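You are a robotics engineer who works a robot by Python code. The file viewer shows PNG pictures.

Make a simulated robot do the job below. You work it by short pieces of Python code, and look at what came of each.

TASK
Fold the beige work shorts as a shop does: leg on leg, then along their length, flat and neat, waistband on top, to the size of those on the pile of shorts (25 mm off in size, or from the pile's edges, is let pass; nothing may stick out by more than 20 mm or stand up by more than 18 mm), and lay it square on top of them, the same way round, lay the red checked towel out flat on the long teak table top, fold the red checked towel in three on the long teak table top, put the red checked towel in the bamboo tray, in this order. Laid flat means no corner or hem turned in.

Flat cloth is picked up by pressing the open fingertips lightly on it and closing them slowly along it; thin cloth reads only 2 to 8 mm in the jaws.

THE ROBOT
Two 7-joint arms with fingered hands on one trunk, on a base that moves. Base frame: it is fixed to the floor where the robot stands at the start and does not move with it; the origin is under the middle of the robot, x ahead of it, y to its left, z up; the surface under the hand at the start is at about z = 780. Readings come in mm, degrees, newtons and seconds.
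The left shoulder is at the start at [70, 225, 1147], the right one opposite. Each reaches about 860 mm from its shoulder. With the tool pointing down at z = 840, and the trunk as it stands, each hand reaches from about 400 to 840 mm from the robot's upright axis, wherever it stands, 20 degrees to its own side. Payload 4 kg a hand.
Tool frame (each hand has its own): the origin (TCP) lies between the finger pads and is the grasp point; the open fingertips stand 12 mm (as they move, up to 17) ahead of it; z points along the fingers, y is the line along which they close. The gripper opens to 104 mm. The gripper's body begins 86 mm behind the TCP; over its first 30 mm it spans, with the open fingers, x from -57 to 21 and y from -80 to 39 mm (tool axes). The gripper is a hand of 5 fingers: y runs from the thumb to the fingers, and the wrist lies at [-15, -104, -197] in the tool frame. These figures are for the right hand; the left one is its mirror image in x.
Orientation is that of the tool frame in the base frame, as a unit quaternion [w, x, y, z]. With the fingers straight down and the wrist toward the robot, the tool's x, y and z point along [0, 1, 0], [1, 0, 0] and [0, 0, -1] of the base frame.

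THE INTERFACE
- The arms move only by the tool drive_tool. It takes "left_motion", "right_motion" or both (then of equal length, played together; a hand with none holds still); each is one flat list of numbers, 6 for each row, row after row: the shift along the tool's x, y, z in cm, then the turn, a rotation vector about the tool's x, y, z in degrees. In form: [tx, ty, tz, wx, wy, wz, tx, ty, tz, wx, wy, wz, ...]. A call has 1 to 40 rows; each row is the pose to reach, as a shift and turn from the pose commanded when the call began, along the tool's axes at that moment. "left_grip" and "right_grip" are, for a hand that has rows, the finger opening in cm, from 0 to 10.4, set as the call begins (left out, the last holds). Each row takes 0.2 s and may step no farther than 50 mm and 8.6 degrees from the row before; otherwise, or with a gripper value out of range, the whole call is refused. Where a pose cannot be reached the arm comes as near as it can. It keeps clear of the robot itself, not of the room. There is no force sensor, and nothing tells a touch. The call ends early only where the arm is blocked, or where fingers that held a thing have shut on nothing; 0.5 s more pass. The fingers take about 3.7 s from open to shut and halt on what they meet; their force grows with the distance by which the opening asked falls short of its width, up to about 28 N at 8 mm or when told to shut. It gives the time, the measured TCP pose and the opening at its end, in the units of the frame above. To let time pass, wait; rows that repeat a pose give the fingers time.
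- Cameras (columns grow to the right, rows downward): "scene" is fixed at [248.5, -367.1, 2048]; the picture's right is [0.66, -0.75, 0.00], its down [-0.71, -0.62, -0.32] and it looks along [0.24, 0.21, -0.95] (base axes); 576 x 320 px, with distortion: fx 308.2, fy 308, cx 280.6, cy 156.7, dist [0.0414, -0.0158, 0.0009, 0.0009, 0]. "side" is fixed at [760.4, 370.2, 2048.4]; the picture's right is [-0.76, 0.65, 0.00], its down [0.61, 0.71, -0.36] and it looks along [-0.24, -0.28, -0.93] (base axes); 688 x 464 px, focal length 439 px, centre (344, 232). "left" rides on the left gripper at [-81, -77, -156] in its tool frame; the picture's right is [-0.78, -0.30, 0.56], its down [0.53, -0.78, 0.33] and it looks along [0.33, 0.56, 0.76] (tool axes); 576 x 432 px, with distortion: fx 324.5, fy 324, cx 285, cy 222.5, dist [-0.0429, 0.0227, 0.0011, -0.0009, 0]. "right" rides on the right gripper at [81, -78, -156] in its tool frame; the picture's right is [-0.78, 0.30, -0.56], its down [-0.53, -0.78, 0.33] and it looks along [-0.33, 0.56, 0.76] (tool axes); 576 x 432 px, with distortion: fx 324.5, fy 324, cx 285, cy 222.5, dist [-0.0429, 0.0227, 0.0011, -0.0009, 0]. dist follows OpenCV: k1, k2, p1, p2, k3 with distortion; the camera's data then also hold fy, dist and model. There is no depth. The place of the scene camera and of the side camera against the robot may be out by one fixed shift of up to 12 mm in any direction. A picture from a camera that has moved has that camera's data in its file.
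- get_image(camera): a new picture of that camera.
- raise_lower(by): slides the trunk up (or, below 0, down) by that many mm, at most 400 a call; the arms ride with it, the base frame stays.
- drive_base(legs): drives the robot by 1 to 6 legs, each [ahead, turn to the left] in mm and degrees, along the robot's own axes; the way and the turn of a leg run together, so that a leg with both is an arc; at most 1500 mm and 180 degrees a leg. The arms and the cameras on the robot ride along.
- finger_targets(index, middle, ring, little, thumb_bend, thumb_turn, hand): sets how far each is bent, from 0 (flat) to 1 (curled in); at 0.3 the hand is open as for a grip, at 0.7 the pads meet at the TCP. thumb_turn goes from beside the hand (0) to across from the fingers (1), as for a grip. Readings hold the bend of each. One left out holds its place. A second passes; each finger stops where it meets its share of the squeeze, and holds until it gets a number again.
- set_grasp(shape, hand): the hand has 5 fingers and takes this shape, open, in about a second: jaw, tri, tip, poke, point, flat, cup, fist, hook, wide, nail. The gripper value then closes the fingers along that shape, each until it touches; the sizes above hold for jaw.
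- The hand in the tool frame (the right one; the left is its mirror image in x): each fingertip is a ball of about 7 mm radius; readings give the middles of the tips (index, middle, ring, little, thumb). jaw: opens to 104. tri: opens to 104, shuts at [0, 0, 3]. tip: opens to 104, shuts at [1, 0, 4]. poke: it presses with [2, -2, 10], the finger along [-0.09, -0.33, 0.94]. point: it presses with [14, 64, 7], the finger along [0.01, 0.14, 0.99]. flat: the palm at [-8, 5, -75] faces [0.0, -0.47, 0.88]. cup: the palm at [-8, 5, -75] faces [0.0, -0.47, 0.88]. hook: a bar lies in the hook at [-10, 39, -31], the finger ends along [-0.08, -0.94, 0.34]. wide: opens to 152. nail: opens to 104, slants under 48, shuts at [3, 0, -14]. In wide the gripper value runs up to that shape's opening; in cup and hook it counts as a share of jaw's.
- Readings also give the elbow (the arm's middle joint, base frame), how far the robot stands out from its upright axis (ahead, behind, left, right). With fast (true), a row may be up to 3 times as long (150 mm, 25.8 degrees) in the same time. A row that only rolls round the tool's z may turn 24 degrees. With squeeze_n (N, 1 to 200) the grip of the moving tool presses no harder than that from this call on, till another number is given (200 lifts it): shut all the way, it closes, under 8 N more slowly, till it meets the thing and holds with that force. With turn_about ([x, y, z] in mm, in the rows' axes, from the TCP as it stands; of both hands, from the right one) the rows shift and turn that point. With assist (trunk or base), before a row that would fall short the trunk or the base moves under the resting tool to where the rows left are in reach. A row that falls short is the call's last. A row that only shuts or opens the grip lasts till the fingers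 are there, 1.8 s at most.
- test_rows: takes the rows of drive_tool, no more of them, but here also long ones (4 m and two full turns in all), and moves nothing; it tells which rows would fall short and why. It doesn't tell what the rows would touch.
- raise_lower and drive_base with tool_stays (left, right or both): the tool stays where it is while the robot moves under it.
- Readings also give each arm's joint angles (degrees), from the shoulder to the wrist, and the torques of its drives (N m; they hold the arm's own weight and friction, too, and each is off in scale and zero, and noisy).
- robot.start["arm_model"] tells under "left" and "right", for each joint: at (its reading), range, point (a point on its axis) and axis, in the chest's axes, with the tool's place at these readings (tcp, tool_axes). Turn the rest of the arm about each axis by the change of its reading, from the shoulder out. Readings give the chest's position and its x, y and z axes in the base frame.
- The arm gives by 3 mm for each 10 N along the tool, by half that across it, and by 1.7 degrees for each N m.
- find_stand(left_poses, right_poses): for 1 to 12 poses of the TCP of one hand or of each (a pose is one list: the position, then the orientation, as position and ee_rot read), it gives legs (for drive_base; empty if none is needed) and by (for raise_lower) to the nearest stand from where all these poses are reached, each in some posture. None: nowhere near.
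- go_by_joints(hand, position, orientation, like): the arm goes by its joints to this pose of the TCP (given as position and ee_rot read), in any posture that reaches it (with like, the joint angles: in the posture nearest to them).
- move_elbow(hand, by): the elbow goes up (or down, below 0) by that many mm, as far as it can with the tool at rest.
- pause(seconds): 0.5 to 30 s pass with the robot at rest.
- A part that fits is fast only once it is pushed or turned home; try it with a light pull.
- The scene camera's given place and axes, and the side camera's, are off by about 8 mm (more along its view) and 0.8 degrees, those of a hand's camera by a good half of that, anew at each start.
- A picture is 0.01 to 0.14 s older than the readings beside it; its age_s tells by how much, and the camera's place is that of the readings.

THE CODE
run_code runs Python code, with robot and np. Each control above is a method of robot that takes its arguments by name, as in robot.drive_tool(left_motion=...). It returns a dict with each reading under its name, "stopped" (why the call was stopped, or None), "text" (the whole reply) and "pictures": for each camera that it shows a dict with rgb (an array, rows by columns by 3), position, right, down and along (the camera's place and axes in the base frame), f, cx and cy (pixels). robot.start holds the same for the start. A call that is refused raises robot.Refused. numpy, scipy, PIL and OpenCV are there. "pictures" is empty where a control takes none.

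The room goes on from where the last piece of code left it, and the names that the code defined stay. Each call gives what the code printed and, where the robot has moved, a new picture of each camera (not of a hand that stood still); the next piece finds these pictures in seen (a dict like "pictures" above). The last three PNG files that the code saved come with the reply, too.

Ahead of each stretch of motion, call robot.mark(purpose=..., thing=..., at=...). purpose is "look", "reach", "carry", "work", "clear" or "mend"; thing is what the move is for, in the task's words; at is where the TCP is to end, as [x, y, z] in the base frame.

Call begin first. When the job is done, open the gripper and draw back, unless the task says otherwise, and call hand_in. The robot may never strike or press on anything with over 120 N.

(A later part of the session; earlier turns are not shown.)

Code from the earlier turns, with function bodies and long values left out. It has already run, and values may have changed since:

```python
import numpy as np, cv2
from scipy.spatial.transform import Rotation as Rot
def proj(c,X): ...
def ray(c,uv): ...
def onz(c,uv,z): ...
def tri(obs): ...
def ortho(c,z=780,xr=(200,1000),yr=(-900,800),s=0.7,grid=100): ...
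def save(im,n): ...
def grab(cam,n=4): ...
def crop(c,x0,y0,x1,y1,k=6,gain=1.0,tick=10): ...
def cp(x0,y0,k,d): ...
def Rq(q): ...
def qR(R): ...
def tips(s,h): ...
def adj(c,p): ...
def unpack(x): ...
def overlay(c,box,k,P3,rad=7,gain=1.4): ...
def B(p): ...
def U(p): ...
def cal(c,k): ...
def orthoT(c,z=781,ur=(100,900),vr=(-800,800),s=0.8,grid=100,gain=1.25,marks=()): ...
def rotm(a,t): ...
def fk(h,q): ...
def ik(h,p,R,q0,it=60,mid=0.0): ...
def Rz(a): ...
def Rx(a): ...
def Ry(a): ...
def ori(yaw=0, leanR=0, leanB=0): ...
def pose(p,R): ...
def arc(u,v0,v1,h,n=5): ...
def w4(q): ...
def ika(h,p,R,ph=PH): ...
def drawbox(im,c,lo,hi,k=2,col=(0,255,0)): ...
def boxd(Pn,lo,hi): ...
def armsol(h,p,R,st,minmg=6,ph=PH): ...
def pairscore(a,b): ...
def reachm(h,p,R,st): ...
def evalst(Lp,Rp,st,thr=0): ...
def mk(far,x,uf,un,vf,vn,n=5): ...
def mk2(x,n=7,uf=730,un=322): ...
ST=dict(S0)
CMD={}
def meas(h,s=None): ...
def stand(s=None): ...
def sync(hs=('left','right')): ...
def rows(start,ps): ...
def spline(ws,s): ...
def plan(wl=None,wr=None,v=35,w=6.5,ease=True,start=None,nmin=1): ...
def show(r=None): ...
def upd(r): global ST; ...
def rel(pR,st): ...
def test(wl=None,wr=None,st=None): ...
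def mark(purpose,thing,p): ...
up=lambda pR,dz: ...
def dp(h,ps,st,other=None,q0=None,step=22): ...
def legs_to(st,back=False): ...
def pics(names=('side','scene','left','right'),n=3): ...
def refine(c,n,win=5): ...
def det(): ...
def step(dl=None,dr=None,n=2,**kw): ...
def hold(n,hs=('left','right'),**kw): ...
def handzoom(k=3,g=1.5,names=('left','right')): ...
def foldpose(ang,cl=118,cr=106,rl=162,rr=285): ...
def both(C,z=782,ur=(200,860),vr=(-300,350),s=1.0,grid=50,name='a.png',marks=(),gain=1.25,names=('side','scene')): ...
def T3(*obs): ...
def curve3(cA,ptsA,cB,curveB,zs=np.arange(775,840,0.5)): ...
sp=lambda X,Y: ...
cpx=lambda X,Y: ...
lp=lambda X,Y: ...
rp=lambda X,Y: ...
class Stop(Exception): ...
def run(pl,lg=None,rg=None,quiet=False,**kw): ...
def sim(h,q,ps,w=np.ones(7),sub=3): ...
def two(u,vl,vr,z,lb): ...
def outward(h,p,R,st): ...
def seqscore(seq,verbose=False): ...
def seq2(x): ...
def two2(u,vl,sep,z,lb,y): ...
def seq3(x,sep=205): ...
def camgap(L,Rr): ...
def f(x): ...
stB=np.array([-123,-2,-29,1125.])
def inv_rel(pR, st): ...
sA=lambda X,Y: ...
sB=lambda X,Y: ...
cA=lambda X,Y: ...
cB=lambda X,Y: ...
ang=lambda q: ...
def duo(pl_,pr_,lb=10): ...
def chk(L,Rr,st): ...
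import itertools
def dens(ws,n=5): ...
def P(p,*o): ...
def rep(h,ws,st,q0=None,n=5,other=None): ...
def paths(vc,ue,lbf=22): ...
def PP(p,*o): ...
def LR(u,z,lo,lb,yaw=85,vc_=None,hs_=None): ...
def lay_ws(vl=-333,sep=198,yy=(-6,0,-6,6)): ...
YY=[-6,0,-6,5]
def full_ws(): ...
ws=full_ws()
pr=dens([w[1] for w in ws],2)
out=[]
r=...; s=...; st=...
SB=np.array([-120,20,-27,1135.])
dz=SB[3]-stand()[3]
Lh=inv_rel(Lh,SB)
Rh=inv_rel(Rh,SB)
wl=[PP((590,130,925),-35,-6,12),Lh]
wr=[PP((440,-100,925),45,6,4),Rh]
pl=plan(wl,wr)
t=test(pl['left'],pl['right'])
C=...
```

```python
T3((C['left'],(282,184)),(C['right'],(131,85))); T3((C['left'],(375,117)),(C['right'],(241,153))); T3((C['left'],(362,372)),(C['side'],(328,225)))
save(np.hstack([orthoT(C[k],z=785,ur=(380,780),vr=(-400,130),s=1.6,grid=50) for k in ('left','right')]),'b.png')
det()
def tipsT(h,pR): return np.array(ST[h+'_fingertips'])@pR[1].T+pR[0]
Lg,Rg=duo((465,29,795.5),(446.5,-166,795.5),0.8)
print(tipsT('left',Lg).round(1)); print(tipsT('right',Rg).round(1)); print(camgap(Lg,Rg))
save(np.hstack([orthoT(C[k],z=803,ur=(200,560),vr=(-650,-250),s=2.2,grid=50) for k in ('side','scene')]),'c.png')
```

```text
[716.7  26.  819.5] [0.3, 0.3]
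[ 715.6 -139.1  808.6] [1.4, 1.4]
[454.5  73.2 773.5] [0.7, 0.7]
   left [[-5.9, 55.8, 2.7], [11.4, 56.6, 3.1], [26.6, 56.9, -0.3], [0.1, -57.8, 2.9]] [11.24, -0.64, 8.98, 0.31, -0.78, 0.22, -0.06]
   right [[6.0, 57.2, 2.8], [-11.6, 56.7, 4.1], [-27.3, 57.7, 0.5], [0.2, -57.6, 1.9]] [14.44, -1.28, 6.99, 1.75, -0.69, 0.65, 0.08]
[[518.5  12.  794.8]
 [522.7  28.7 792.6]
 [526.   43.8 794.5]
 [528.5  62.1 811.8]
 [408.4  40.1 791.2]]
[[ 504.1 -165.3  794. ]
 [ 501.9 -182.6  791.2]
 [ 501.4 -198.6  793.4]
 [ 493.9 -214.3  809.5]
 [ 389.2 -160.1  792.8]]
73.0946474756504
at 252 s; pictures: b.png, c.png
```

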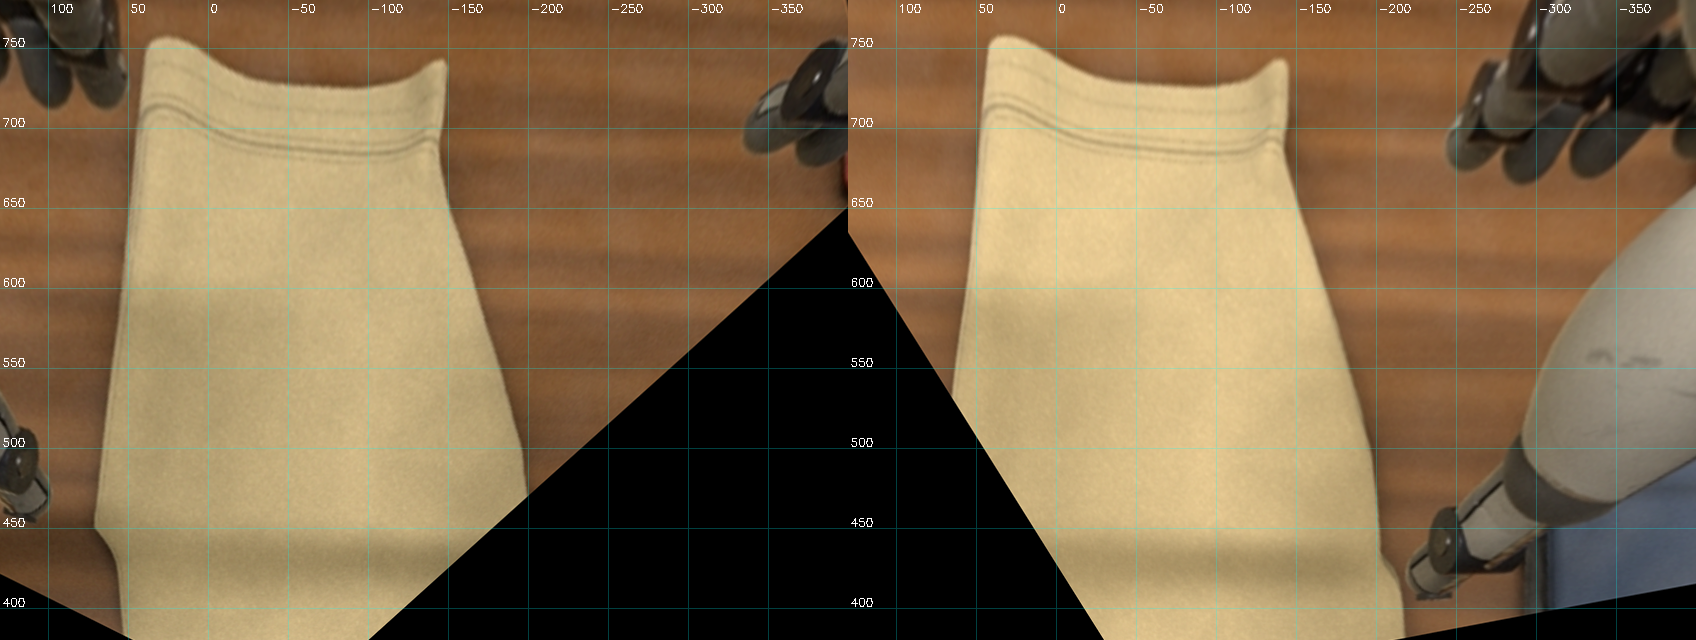

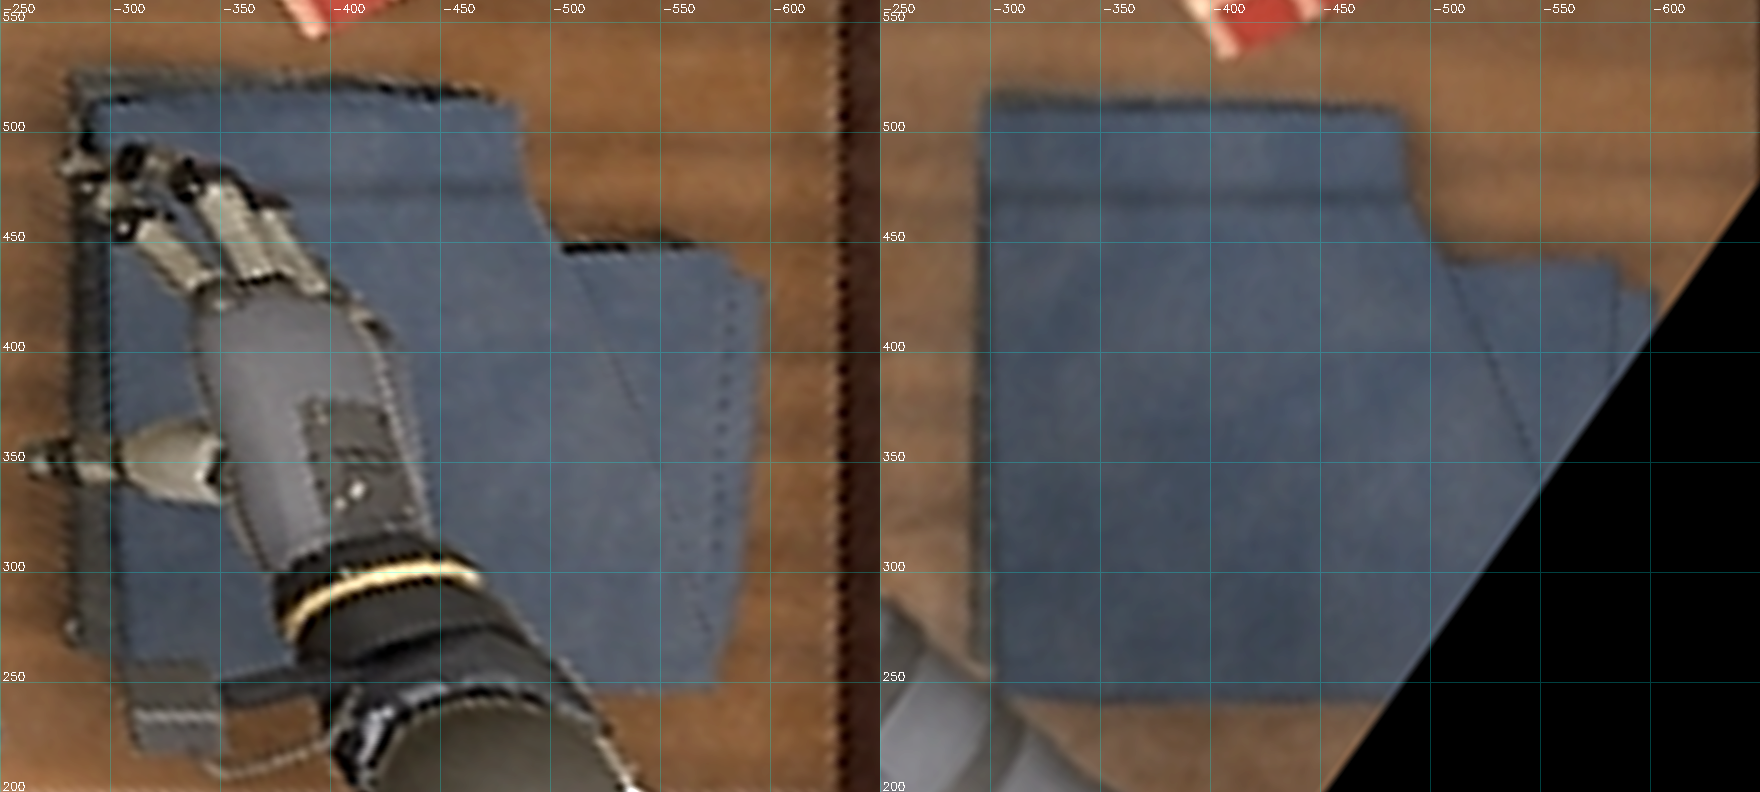

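```python
YY=[-6,3,-5,3]
def mid(z,lbl=-0.2,lbr=0.6):
    a=duo((463,29,z),(447,-162,z),lbl)[0]; b=duo((463,29,z),(447,-162,z),lbr)[1]; return a,b
Lg,Rg=mid(795.5); print(tipsT('left',Lg).round(1)); print(tipsT('right',Rg).round(1)); print(camgap(Lg,Rg))
mark('reach','beige work shorts',(463,29,791))
ws=[mid(850,2,2),mid(806)]
pl=plan([w[0] for w in ws],[w[1] for w in ws]); t=test(pl['left']+[mid(790)[0]],pl['right']+[mid(790)[1]])
if 'short' not in t:
    run(pl); det(); C=pics(['left','right'],2)
    for h in ('left','right'): print(tipsT(h,meas(h)).round(1)[[0,1,2,4]].tolist())
```

```text
[[516.7  12.6 793.6]
 [520.7  29.3 791.7]
 [523.9  44.4 793.8]
 [526.5  62.4 811.4]
 [406.2  39.7 792.3]]
[[ 504.4 -157.7  793.8]
 [ 503.4 -175.2  791.6]
 [ 503.8 -191.1  794.3]
 [ 497.4 -206.6  811. ]
 [ 389.5 -159.9  792.9]]
64.55467174865832
every row is in reach
left fingertips at the last pose, as now bent (base frame): [[505.0, -107.0, 788.0], [512.0, -92.0, 785.0], [520.0, -77.0, 788.0], [526.0, -61.0, 805.0], [404.0, -55.0, 788.0]]
right fingertips at the last pose, as now bent (base frame): [[454.0, -270.0, 788.0], [450.0, -286.0, 786.0], [447.0, -302.0, 789.0], [436.0, -316.0, 805.0], [343.0, -246.0, 787.0]]
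t 254.7 stopped None stand [-118.6   21.1  -26.5 1135.5]
  left [462.5  28.9 806.4] err [-0.5 -0.1  0.4] 0.2 gap 94.9 elbow [ 317.  373. 1091.] q [  76.   63. -100.  118.   35.  -64.   90.]
  right [ 446.6 -162.5  806.1] err [-0.4 -0.5  0.1] 0.2 gap 96.2 elbow [  97. -380. 1006.] q [ 66.  10. -81.  81.  40. -62.  52.]
   left [[-5.9, 55.8, 2.7], [11.4, 56.6, 3.1], [26.6, 56.9, -0.3], [0.1, -57.8, 2.9]] [10.7, 1.22, 8.78, 2.22, -0.74, 0.04, 0.0]
   right [[6.0, 57.2, 2.8], [-11.6, 56.7, 4.1], [-27.3, 57.7, 0.5], [0.2, -57.6, 1.9]] [13.39, -1.99, 7.16, 4.31, -0.51, 0.65, 0.03]
[[516.1, 12.4, 804.6], [520.2, 29.2, 802.8], [523.3, 44.3, 804.9], [405.7, 39.5, 803.1]]
[[503.9, -158.1, 804.3], [503.0, -175.5, 802.0], [503.5, -191.4, 804.8], [389.0, -160.5, 803.6]]
at 255 s; pictures: scene, right, left, side
```

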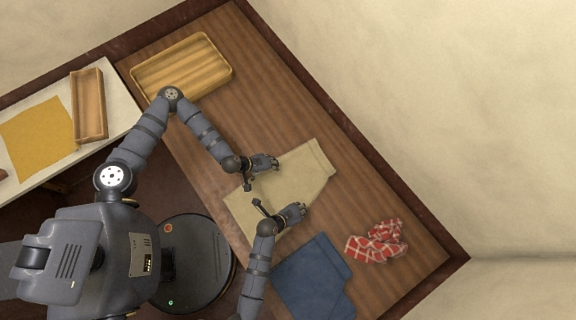

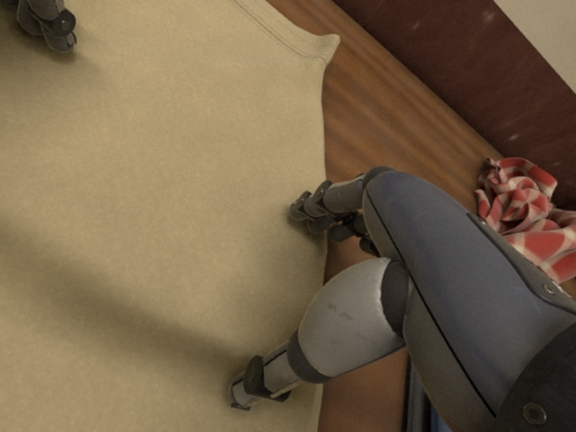

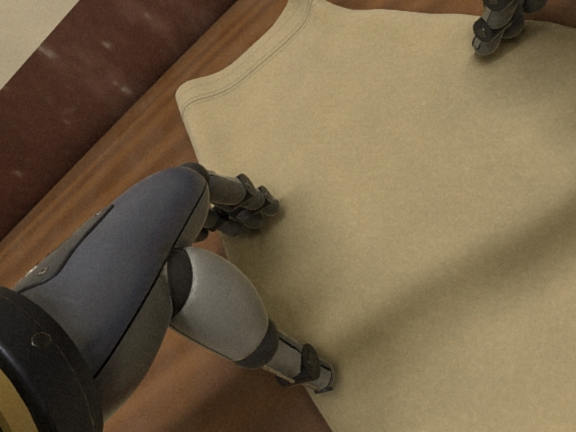

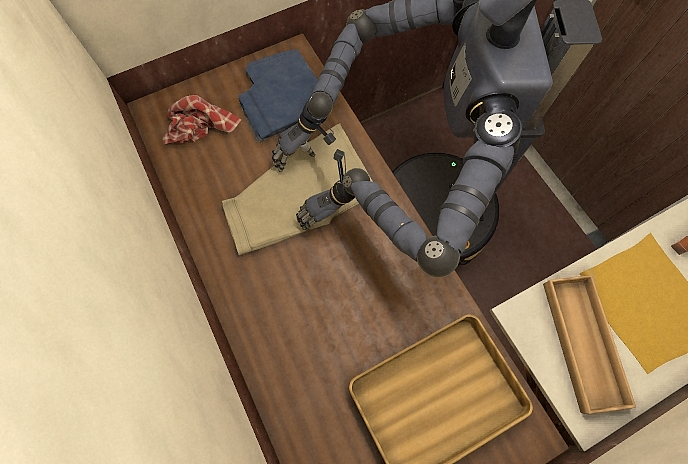

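```python
a,b=mid(790.5)
run(plan([a],[b],v=7)); det()
for h in ('left','right'): print(tipsT(h,meas(h)).round(1)[[0,1,2,4]].tolist(), Rot.from_matrix(meas(h)[1]@CMD[h][1].T).as_rotvec(degrees=True).round(2))
```

```text
t 256.0 stopped None stand [-120.2   21.3  -26.5 1135.6]
  left [462.3  28.2 794.7] err [-0.7 -0.8  4.2] 0.7 gap 94.5 elbow [ 317.  370. 1085.] q [  74.   62. -100.  117.   32.  -63.   91.]
  right [ 446.7 -162.3  794.3] err [-0.3 -0.3  3.8] 0.4 gap 96.0 elbow [  95. -377. 1000.] q [ 65.  10. -82.  80.  39. -61.  52.]
   left [[-5.9, 55.8, 2.7], [11.5, 57.4, 3.8], [26.9, 57.3, 0.7], [0.1, -57.8, 2.9]] [8.79, 1.42, 6.9, 1.35, -0.22, 0.05, -0.06]
   right [[6.0, 57.2, 2.8], [-11.5, 57.4, 2.8], [-27.3, 57.7, 0.5], [0.2, -58.0, 1.9]] [11.35, -2.21, 4.86, 3.71, -0.14, 0.24, 0.06]
[[516.0, 11.7, 793.5], [520.9, 28.4, 791.0], [523.7, 43.7, 792.8], [405.6, 38.9, 790.8]] [ 0.1 -0.7 -0.1]
[[504.1, -157.8, 792.9], [503.8, -175.3, 792.0], [503.6, -191.2, 793.4], [388.8, -160.3, 791.3]] [ 0.1 -0.3  0.1]
at 256 s; pictures: scene, right, left, side
```

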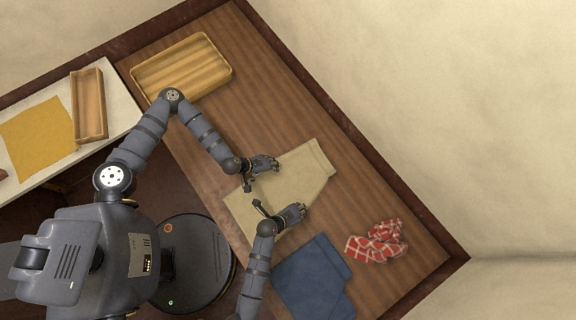

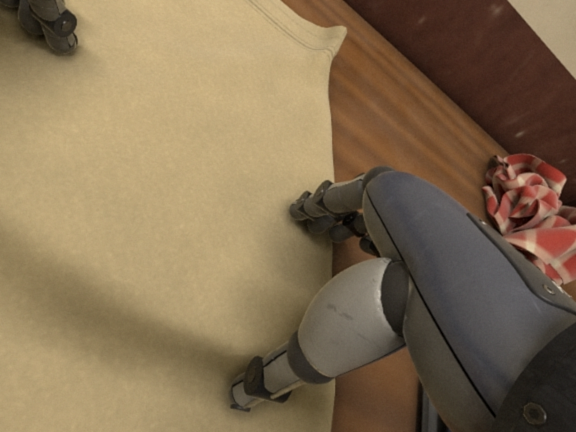

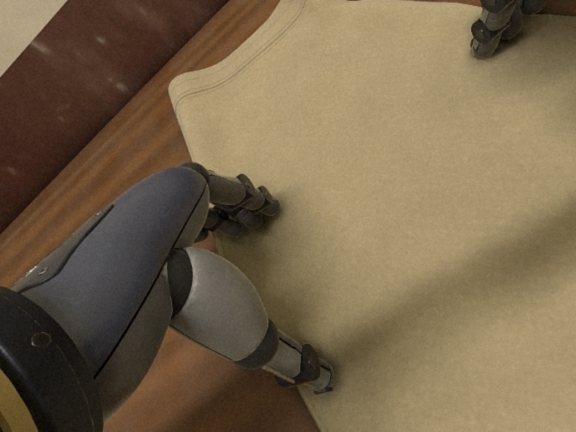

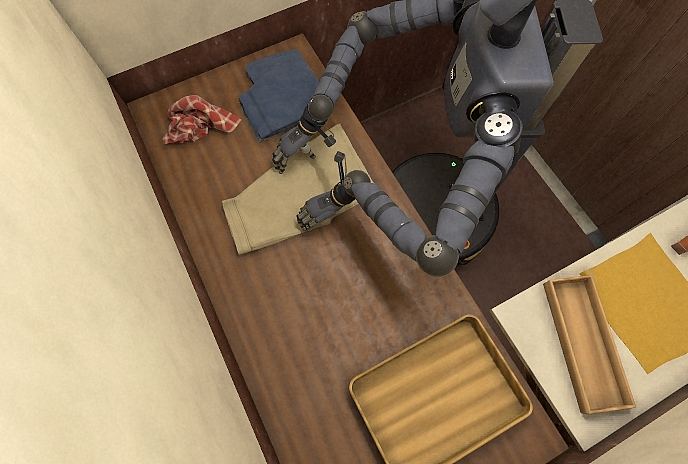

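```python
a,b=mid(789.5,0.6,1.1)
mark('work','beige work shorts',(463,29,790))
run({'left':[a]*17,'right':[b]*17},lg=0,rg=0); det()
C=pics(n=3); both(C,z=785,ur=(200,780),vr=(-300,200),s=1.5,name='a.png')
```

```text
t 259.9 stopped None stand [-120.1   21.3  -26.5 1135.5]
  left [463.1  27.2 795.4] err [ 0.1 -1.8  5.9] 0.2 gap 31.7 elbow [ 317.  370. 1085.] q [  74.   62. -100.  117.   32.  -63.   91.]
  right [ 447.6 -161.8  795.2] err [0.6 0.2 5.7] 0.4 gap 28.3 elbow [  95. -377. 1000.] q [ 65.  10. -82.  80.  38. -61.  52.]
   left [[-5.7, 0.7, 3.1], [10.4, 18.3, 4.4], [27.6, 3.5, -0.3], [0.0, -37.2, 3.5]] [7.54, 0.86, 5.73, 1.82, 0.5, -0.23, -0.15]
   right [[6.7, 0.2, 3.4], [-10.7, 17.2, 3.6], [-26.6, 3.4, -0.5], [-1.2, -43.3, 3.4]] [10.16, -1.05, 3.63, 2.17, 0.09, -0.25, -0.04]
at 261 s; pictures: scene, right, left, side, a.png
```

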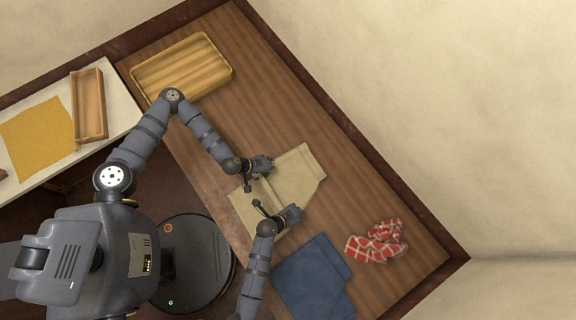

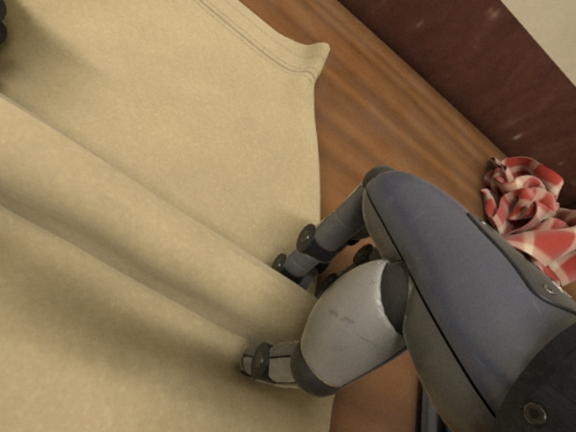

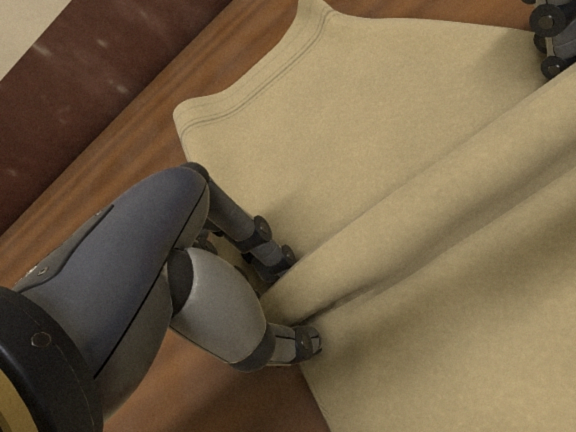

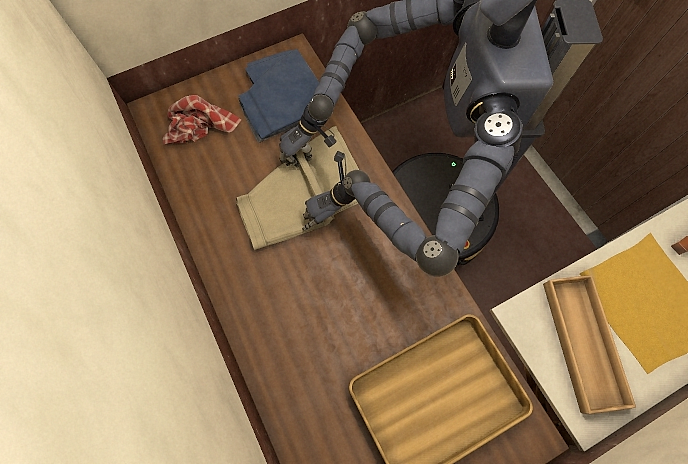

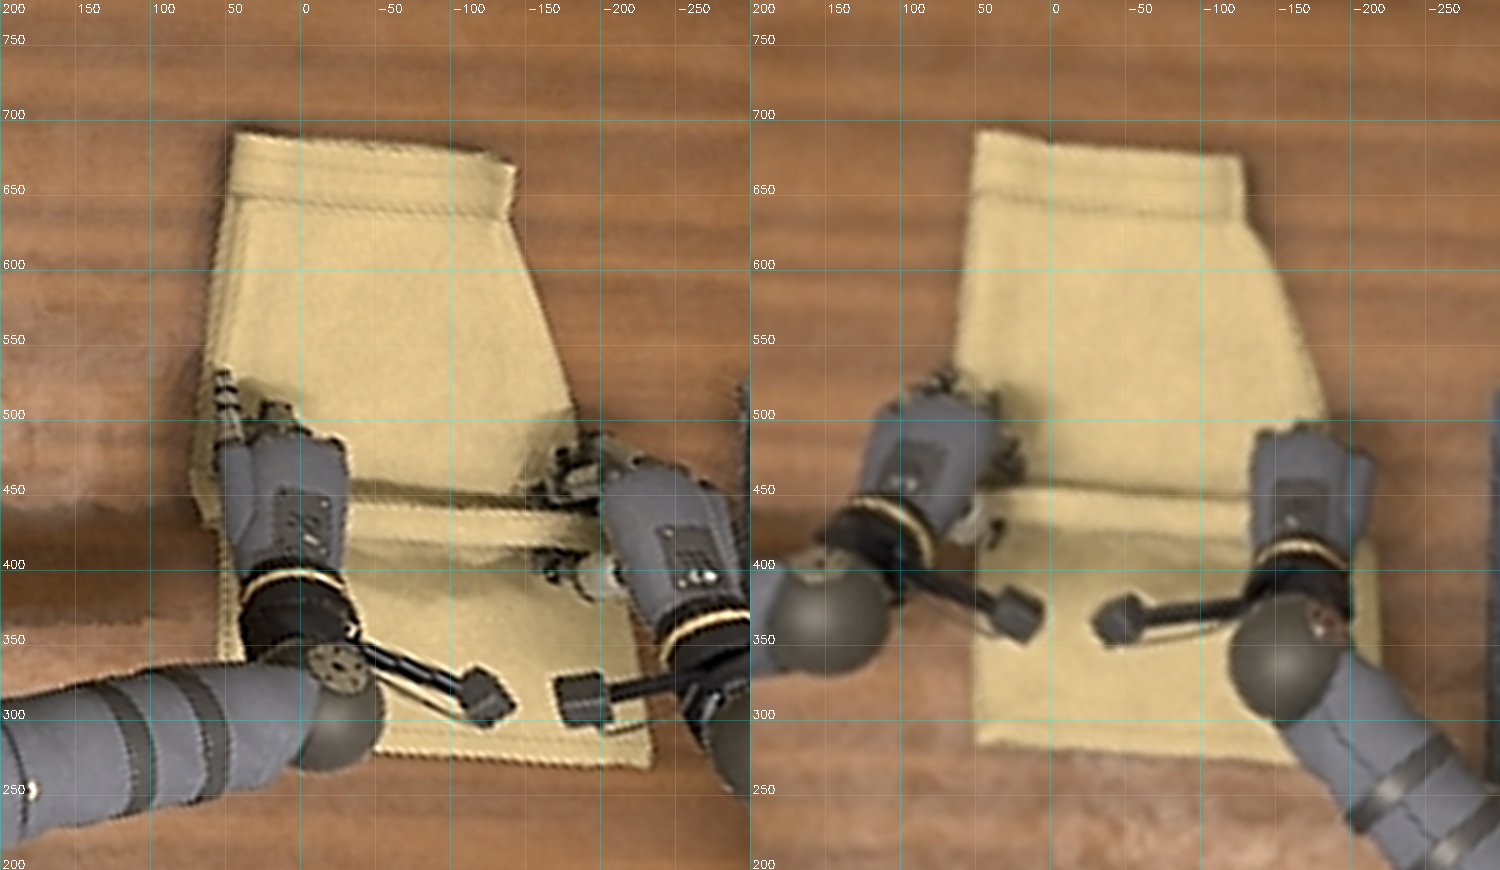

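```python
seq=[mid(z,0.3,0.8) for z in (791,792.2,793,793.5,793.5,793.5,793.5,793.5)]
run({'left':[s[0] for s in seq],'right':[s[1] for s in seq]},lg=0,rg=0); det()
C=pics(n=3); both(C,z=785,ur=(200,780),vr=(-300,200),s=1.5,name='a.png')
```

```text
t 262.6 stopped None stand [-119.8   21.4  -26.5 1135.5]
  left [462.3  27.9 796. ] err [-0.7 -1.1  2.5] 0.3 gap 2.3 elbow [ 317.  370. 1085.] q [  74.   62. -100.  117.   32.  -63.   91.]
  right [ 446.3 -161.4  796.7] err [-0.7  0.6  3.2] 0.6 gap 0.0 elbow [  95. -378. 1000.] q [ 65.  10. -82.  80.  38. -61.  52.]
   left [[-5.6, -1.4, 2.8], [9.4, 0.0, 2.2], [26.6, -0.8, -0.3], [-0.8, -18.8, 2.1]] [9.81, 2.03, 7.67, 1.48, -0.46, -0.05, -0.07]
   right [[6.0, -1.6, 2.8], [-8.1, 0.0, 3.1], [-27.2, 0.0, 0.1], [0.9, -20.2, 2.1]] [11.87, -0.89, 5.12, 2.9, -0.52, 0.22, -0.01]
at 263 s; pictures: scene, right, left, side, a.png
```

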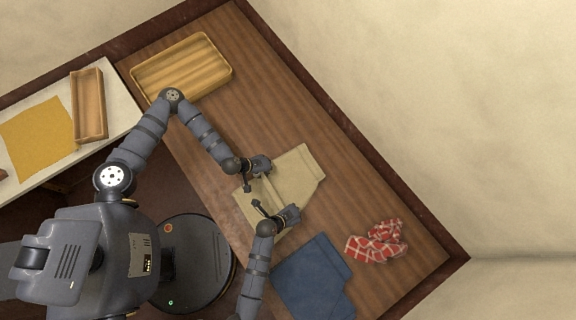

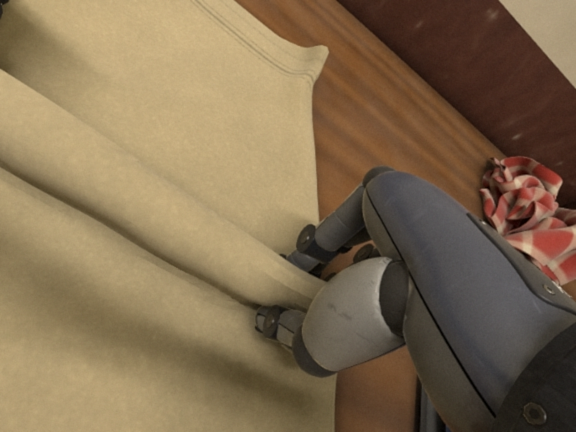

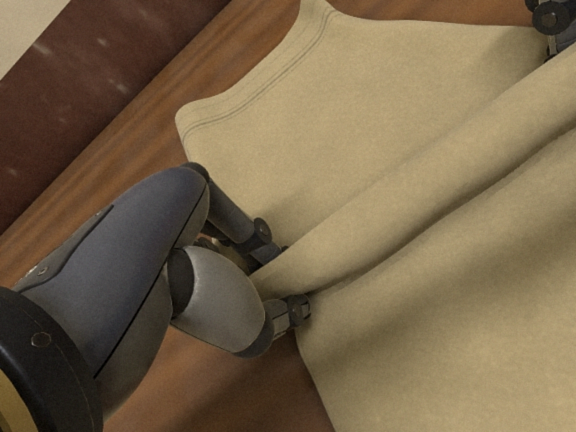

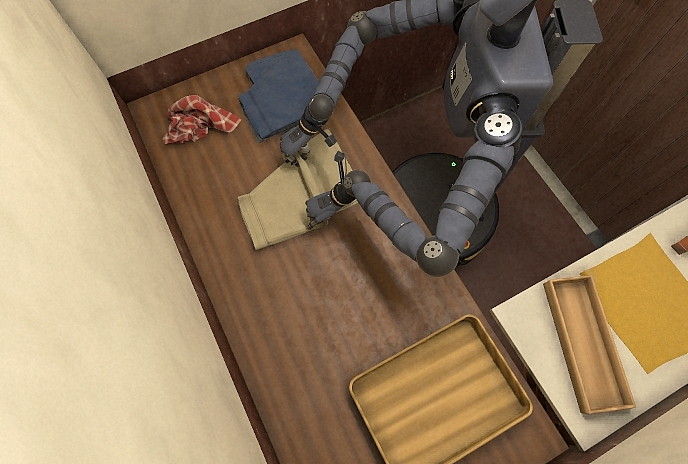

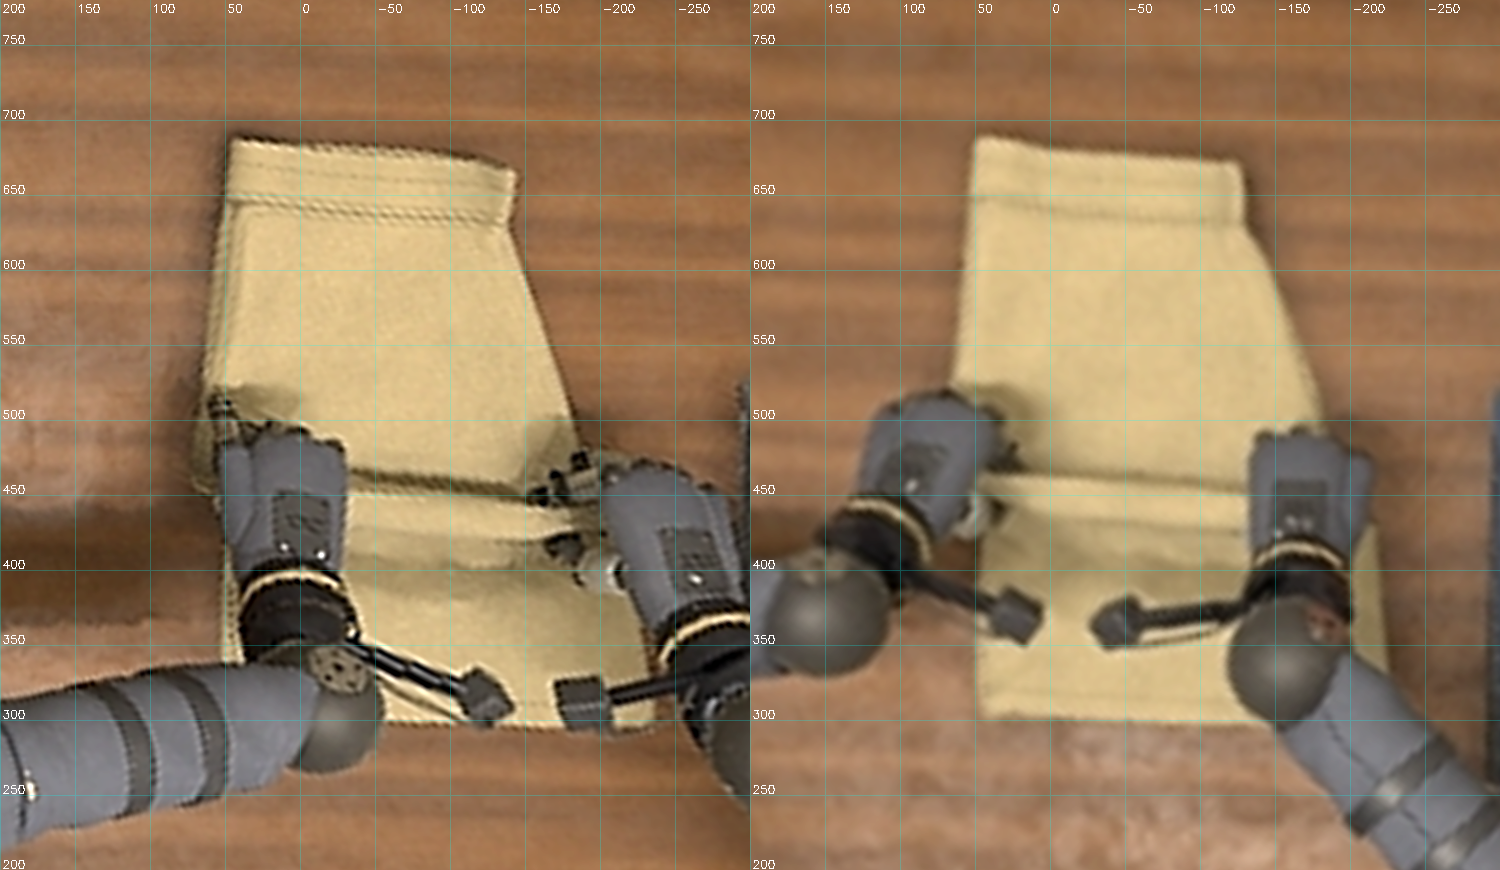

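```python
SEP=np.hypot(16,191)
def duo2(u,vl,z,lb,a):
    Lp_=np.array([u,vl,z],float); Rp_=Lp_+Rz(a)@np.array([0,-SEP,0])
    return (Lp_,Rz(a)@ori(YY[0],YY[2],lb)),(Rp_,Rz(a)@ori(YY[1],YY[3],lb))
ws=[duo2(463,29,860,4,-4.8),duo2(466,22,970,14,-4.5),duo2(474,-20,1062,24,-3.5),duo2(500,-190,1085,30,-1),duo2(522,-336,1080,32,1.2)]
later=[duo2(410,-337,945,32,1.2),duo2(295,-338,826,24,1.2)]
pl=plan([w[0] for w in ws],[w[1] for w in ws],v=26)
t=test(pl['left']+[w[0] for w in later],pl['right']+[w[1] for w in later])
print(min(camgap(a,b) for a,b in zip(pl['left'],pl['right'])),len(pl['left']))
for w in ws[-2:]+later: chk(w[0],w[1],stand())
```

```text
every row is in reach
left fingertips at the last pose, as now bent (base frame): [[207.0, -403.0, 823.0], [211.0, -388.0, 823.0], [216.0, -371.0, 824.0], [251.0, -365.0, 851.0], [192.0, -393.0, 816.0]]
right fingertips at the last pose, as now bent (base frame): [[170.0, -579.0, 822.0], [169.0, -593.0, 822.0], [165.0, -611.0, 824.0], [159.0, -627.0, 835.0], [152.0, -581.0, 815.0]]
55.04238700069457 25
  left [ 500. -190. 1085.] reach 191 ('q', array([  82.,   20.,  -69.,  100.,   15., -104.,   77.]), 'clr', 33, 'wall', 466, 'el', array([ 367.,  138., 1100.]))
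  right [ 497. -382. 1085.] reach 123 ('q', array([ 80.,  32., -61.,  82.,  56., -48.,  23.]), 'clr', 98, 'wall', 117, 'el', array([  28., -481., 1092.]))
   apart 6
  left [ 522. -336. 1080.] reach 56 ('q', array([ 81.,  -8., -62.,  59.,  -2., -91.,  71.]), 'clr', 37, 'wall', 313, 'el', array([ 301.,  -11., 1094.]))
  right [ 526. -528. 1080.] reach 27 ('q', array([ 80.,  26., -47.,  46.,  82., -45., -26.]), 'clr', 59, 'wall', 59, 'el', array([  54., -462., 1097.]))
   apart 5
  left [ 410. -337.  945.] reach 99 ('q', array([  83.,   -8.,  -96.,   75.,   17., -101.,  104.]), 'clr', 38, 'wall', 312, 'el', array([ 302.,   -9., 1093.]))
  right [ 414. -529.  945.] reach 111 ('q', array([ 78.,  54., -86.,  78., 105., -15., -21.]), 'clr', 58, 'wall', 58, 'el', array([ -85., -531., 1094.]))
   apart 5
  left [ 295. -338.  826.] reach 101 ('q', array([  81.,  -18., -114.,   75.,   34., -101.,  126.]), 'clr', 14, 'wall', 313, 'el', array([ 259.,  -52., 1080.]))
  right [ 299. -530.  826.] reach 150 ('q', array([  77.,   66., -103.,   90.,  133.,   -6.,  -49.]), 'clr', 56, 'wall', 56, 'el', array([-155., -539., 1095.]))
   apart 8
at 263 s; pictures: scene, side
```

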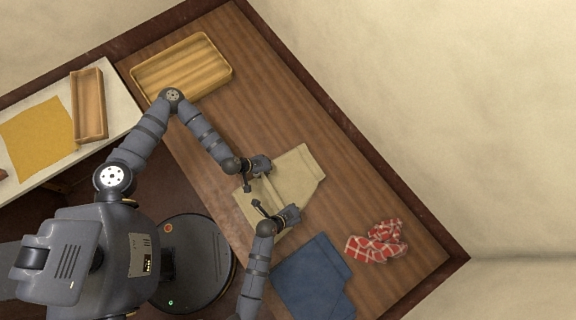

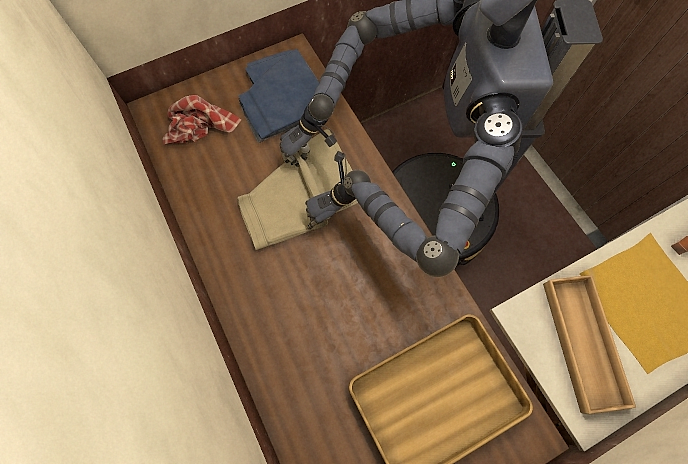

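```python
def duo2(u,vl,z,lb,a):
    Lp_=np.array([u,vl,z],float); Rp_=Lp_+Rz(a)@np.array([0,-SEP,0])
    return (Lp_,Rz(a)@Ry(-lb)@ori(YY[0],YY[2],0)),(Rp_,Rz(a)@Ry(-lb)@ori(YY[1],YY[3],0))
ws=[duo2(463,29,860,4,-4.8),duo2(466,22,970,14,-4.5),duo2(474,-20,1062,24,-3.5),duo2(500,-190,1085,30,-1),duo2(522,-336,1080,32,1.2)]
later=[duo2(410,-337,945,32,1.2),duo2(295,-338,826,24,1.2)]
pl=plan([w[0] for w in ws],[w[1] for w in ws],v=26)
t=test(pl['left']+[w[0] for w in later],pl['right']+[w[1] for w in later])
print(min(camgap(a,b) for a,b in zip(pl['left'],pl['right'])))
if 'short' not in t:
    mark('carry','beige work shorts',ws[-1][0][0]); run(pl); det()
```

```text
every row is in reach
left fingertips at the last pose, as now bent (base frame): [[207.0, -403.0, 823.0], [211.0, -389.0, 823.0], [217.0, -371.0, 824.0], [252.0, -367.0, 852.0], [192.0, -393.0, 816.0]]
right fingertips at the last pose, as now bent (base frame): [[170.0, -579.0, 822.0], [169.0, -593.0, 822.0], [165.0, -612.0, 824.0], [160.0, -627.0, 836.0], [152.0, -581.0, 815.0]]
64.49720503214004
t 268.4 stopped None stand [-118.4   20.5  -26.5 1135.6]
  left [ 521.7 -337.2 1079.4] err [-0.3 -1.2 -0.6] 0.3 gap 0.0 elbow [ 319.   13. 1176.] q [ 97.  -3. -91.  62.  28. -86.  87.]
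  right [ 526.3 -528.9 1078.8] err [ 0.3 -1.3 -1.2] 0.1 gap 0.0 elbow [  50. -468. 1108.] q [ 83.  27. -55.  45.  91. -43. -29.]
   left [[-6.1, 1.5, 2.6], [10.3, 0.0, 4.0], [26.6, -0.8, -0.3], [-1.2, -17.0, 1.6]] [19.34, 0.91, 8.22, 0.02, -1.49, -0.18, -0.01]
   right [[6.0, -0.1, 3.4], [-7.5, 0.0, 4.4], [-27.2, 0.0, 0.1], [1.3, -17.3, 2.6]] [17.24, 2.1, 5.34, 5.2, 0.34, 1.32, 0.05]
at 269 s; pictures: scene, right, left, side
```

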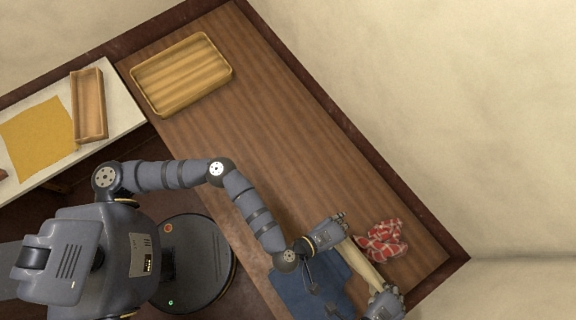

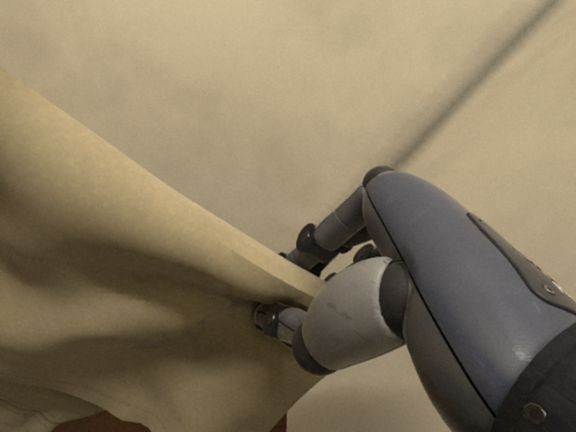

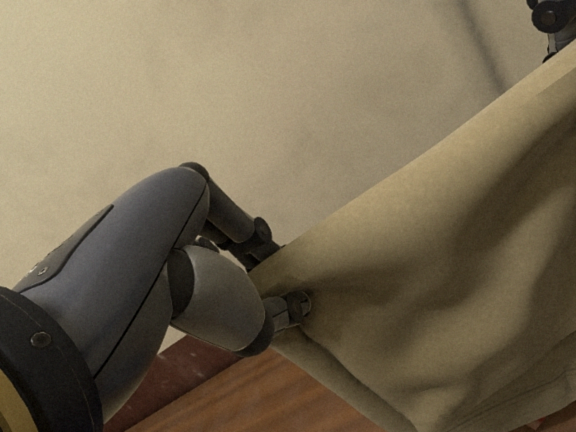

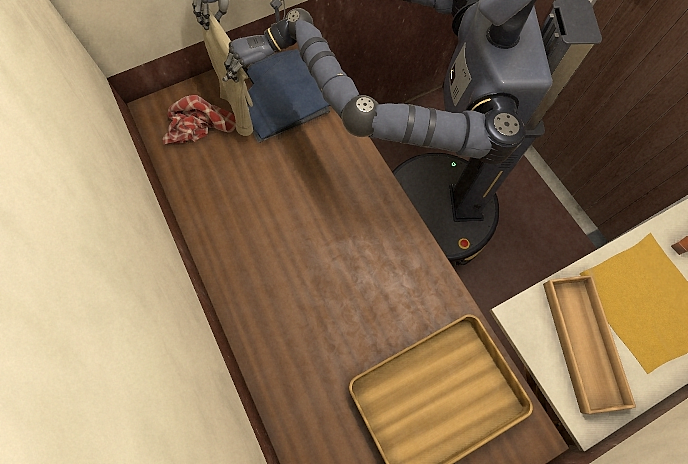

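```python
C=pics(n=4)
save(np.hstack([crop(C['side'],180,0,300,150,7,1.4),crop(C['scene'],310,190,430,320,7,1.3)[np.clip(np.arange(1050),0,909)]]),'a.png')
save(np.hstack([crop(C['left'],250,180,576,432,3,1.8),crop(C['right'],0,180,330,432,3,1.8)]),'h.png')
```

```text
at 271 s; pictures: a.png, h.png
```

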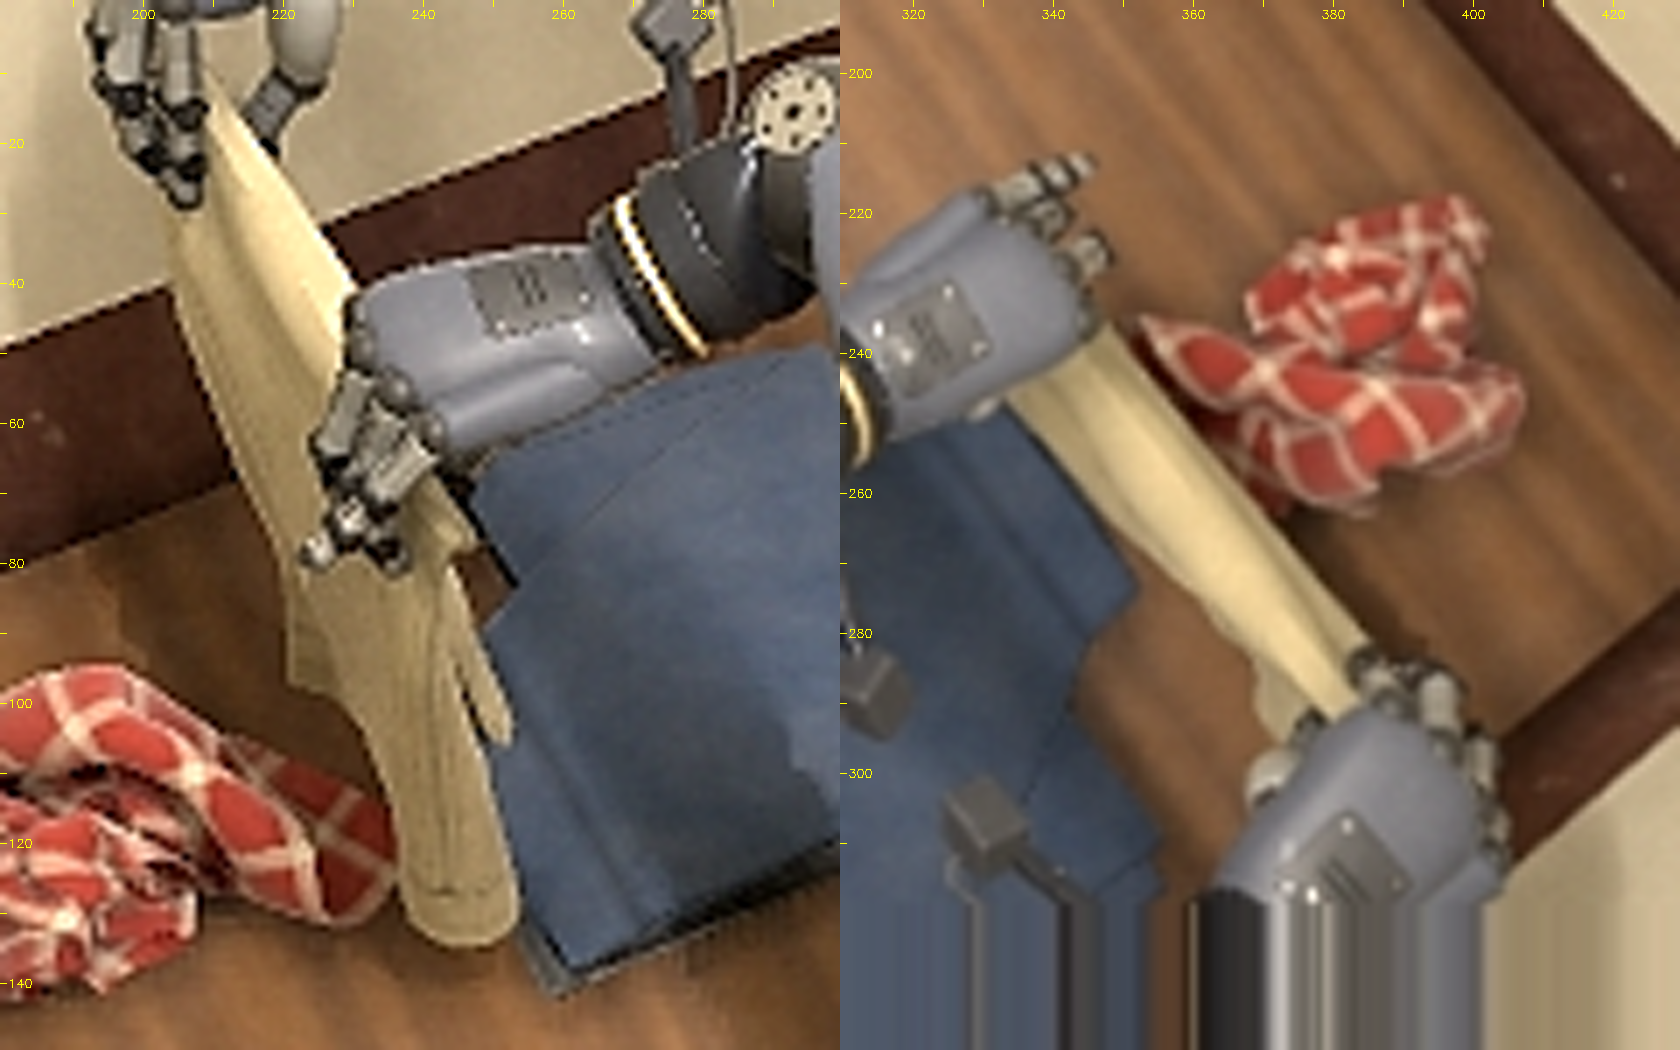

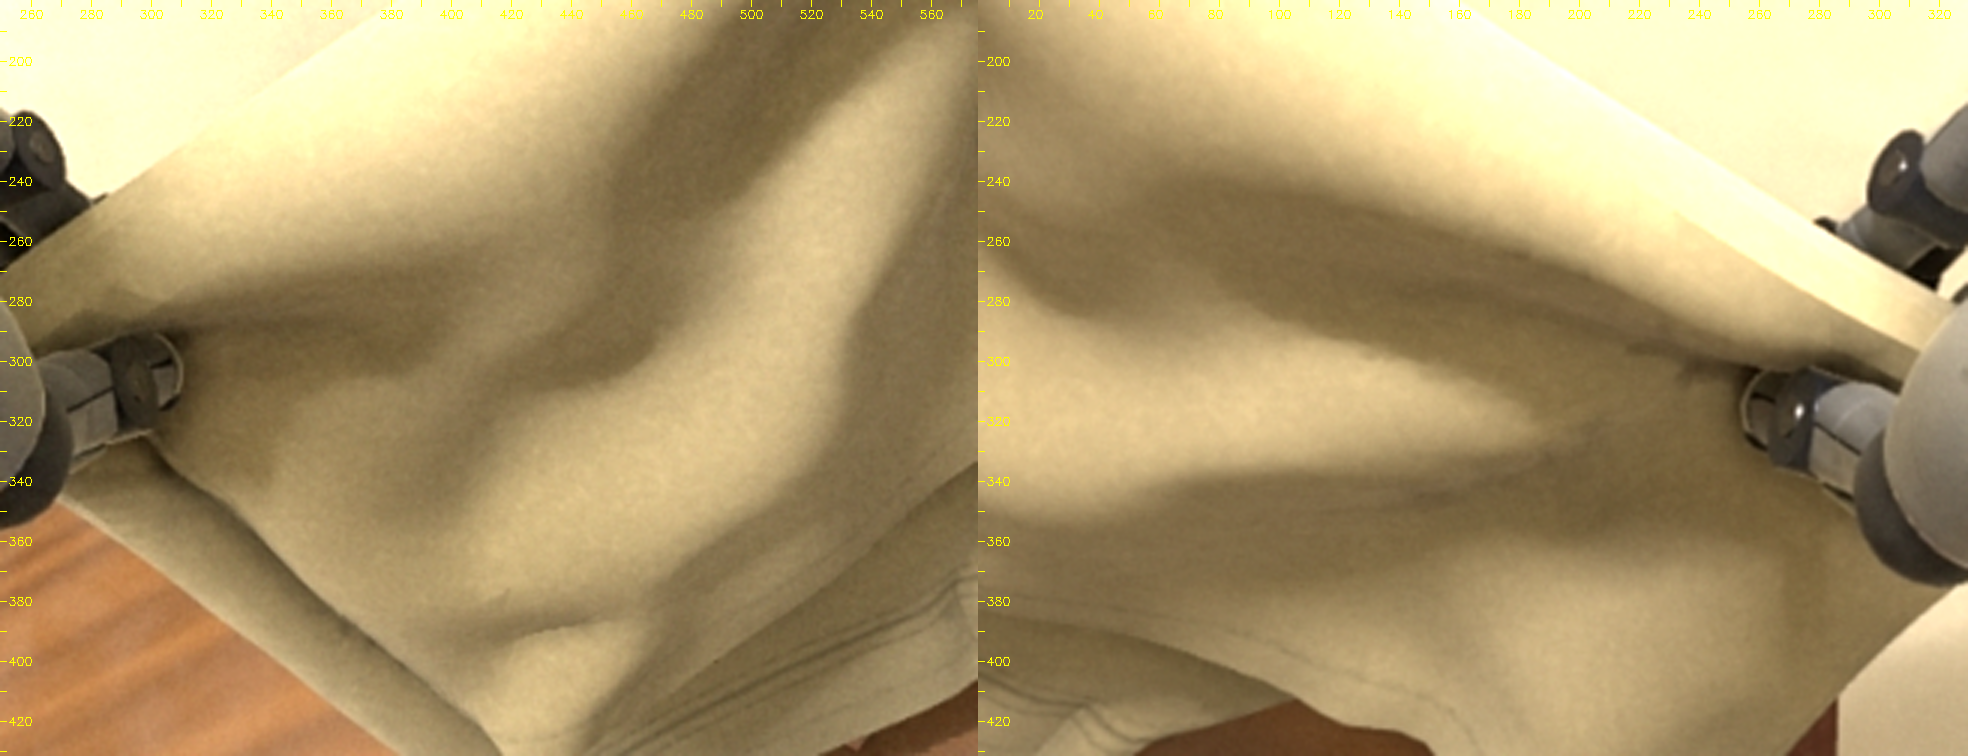

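```python
def onv(c,uv,v):
    a=U(onz(c,uv,800)); b=U(onz(c,uv,1000)); return (a+(b-a)*(v-a[1])/(b[1]-a[1])).round(0)
print('waist centre bottom',onv(C['side'],(246,134),-300),onv(C['side'],(246,134),-310))
print('hem inner',onv(C['side'],(251,105),-325)); T3((C['side'],(251,105)),(C['left'],(425,432)))
print('waist outer far',onv(C['side'],(221,97),-478))
T3((C['left'],(568,373)),(C['right'],(34,414)))
T3((C['left'],(576,406)),(C['right'],(50,428)))
print(U(onz(C['scene'],(369,287),930)),U(onz(C['scene'],(349,268),930)))
```

```text
Traceback (most recent call last):
  File "code112", line 3, in <module>
    print('waist centre bottom',onv(C['side'],(246,134),-300),onv(C['side'],(246,134),-310))
                                ~~~^^^^^^^^^^^^^^^^^^^^^^^^^^
  File "code112", line 2, in onv
    a=U(onz(c,uv,800)); b=U(onz(c,uv,1000)); return (a+(b-a)*(v-a[1])/(b[1]-a[1])).round(0)
                                                                ~^^^
IndexError: index 1 is out of bounds for axis 0 with size 1
at 271 s; pictures: none, as the robot has not moved
```

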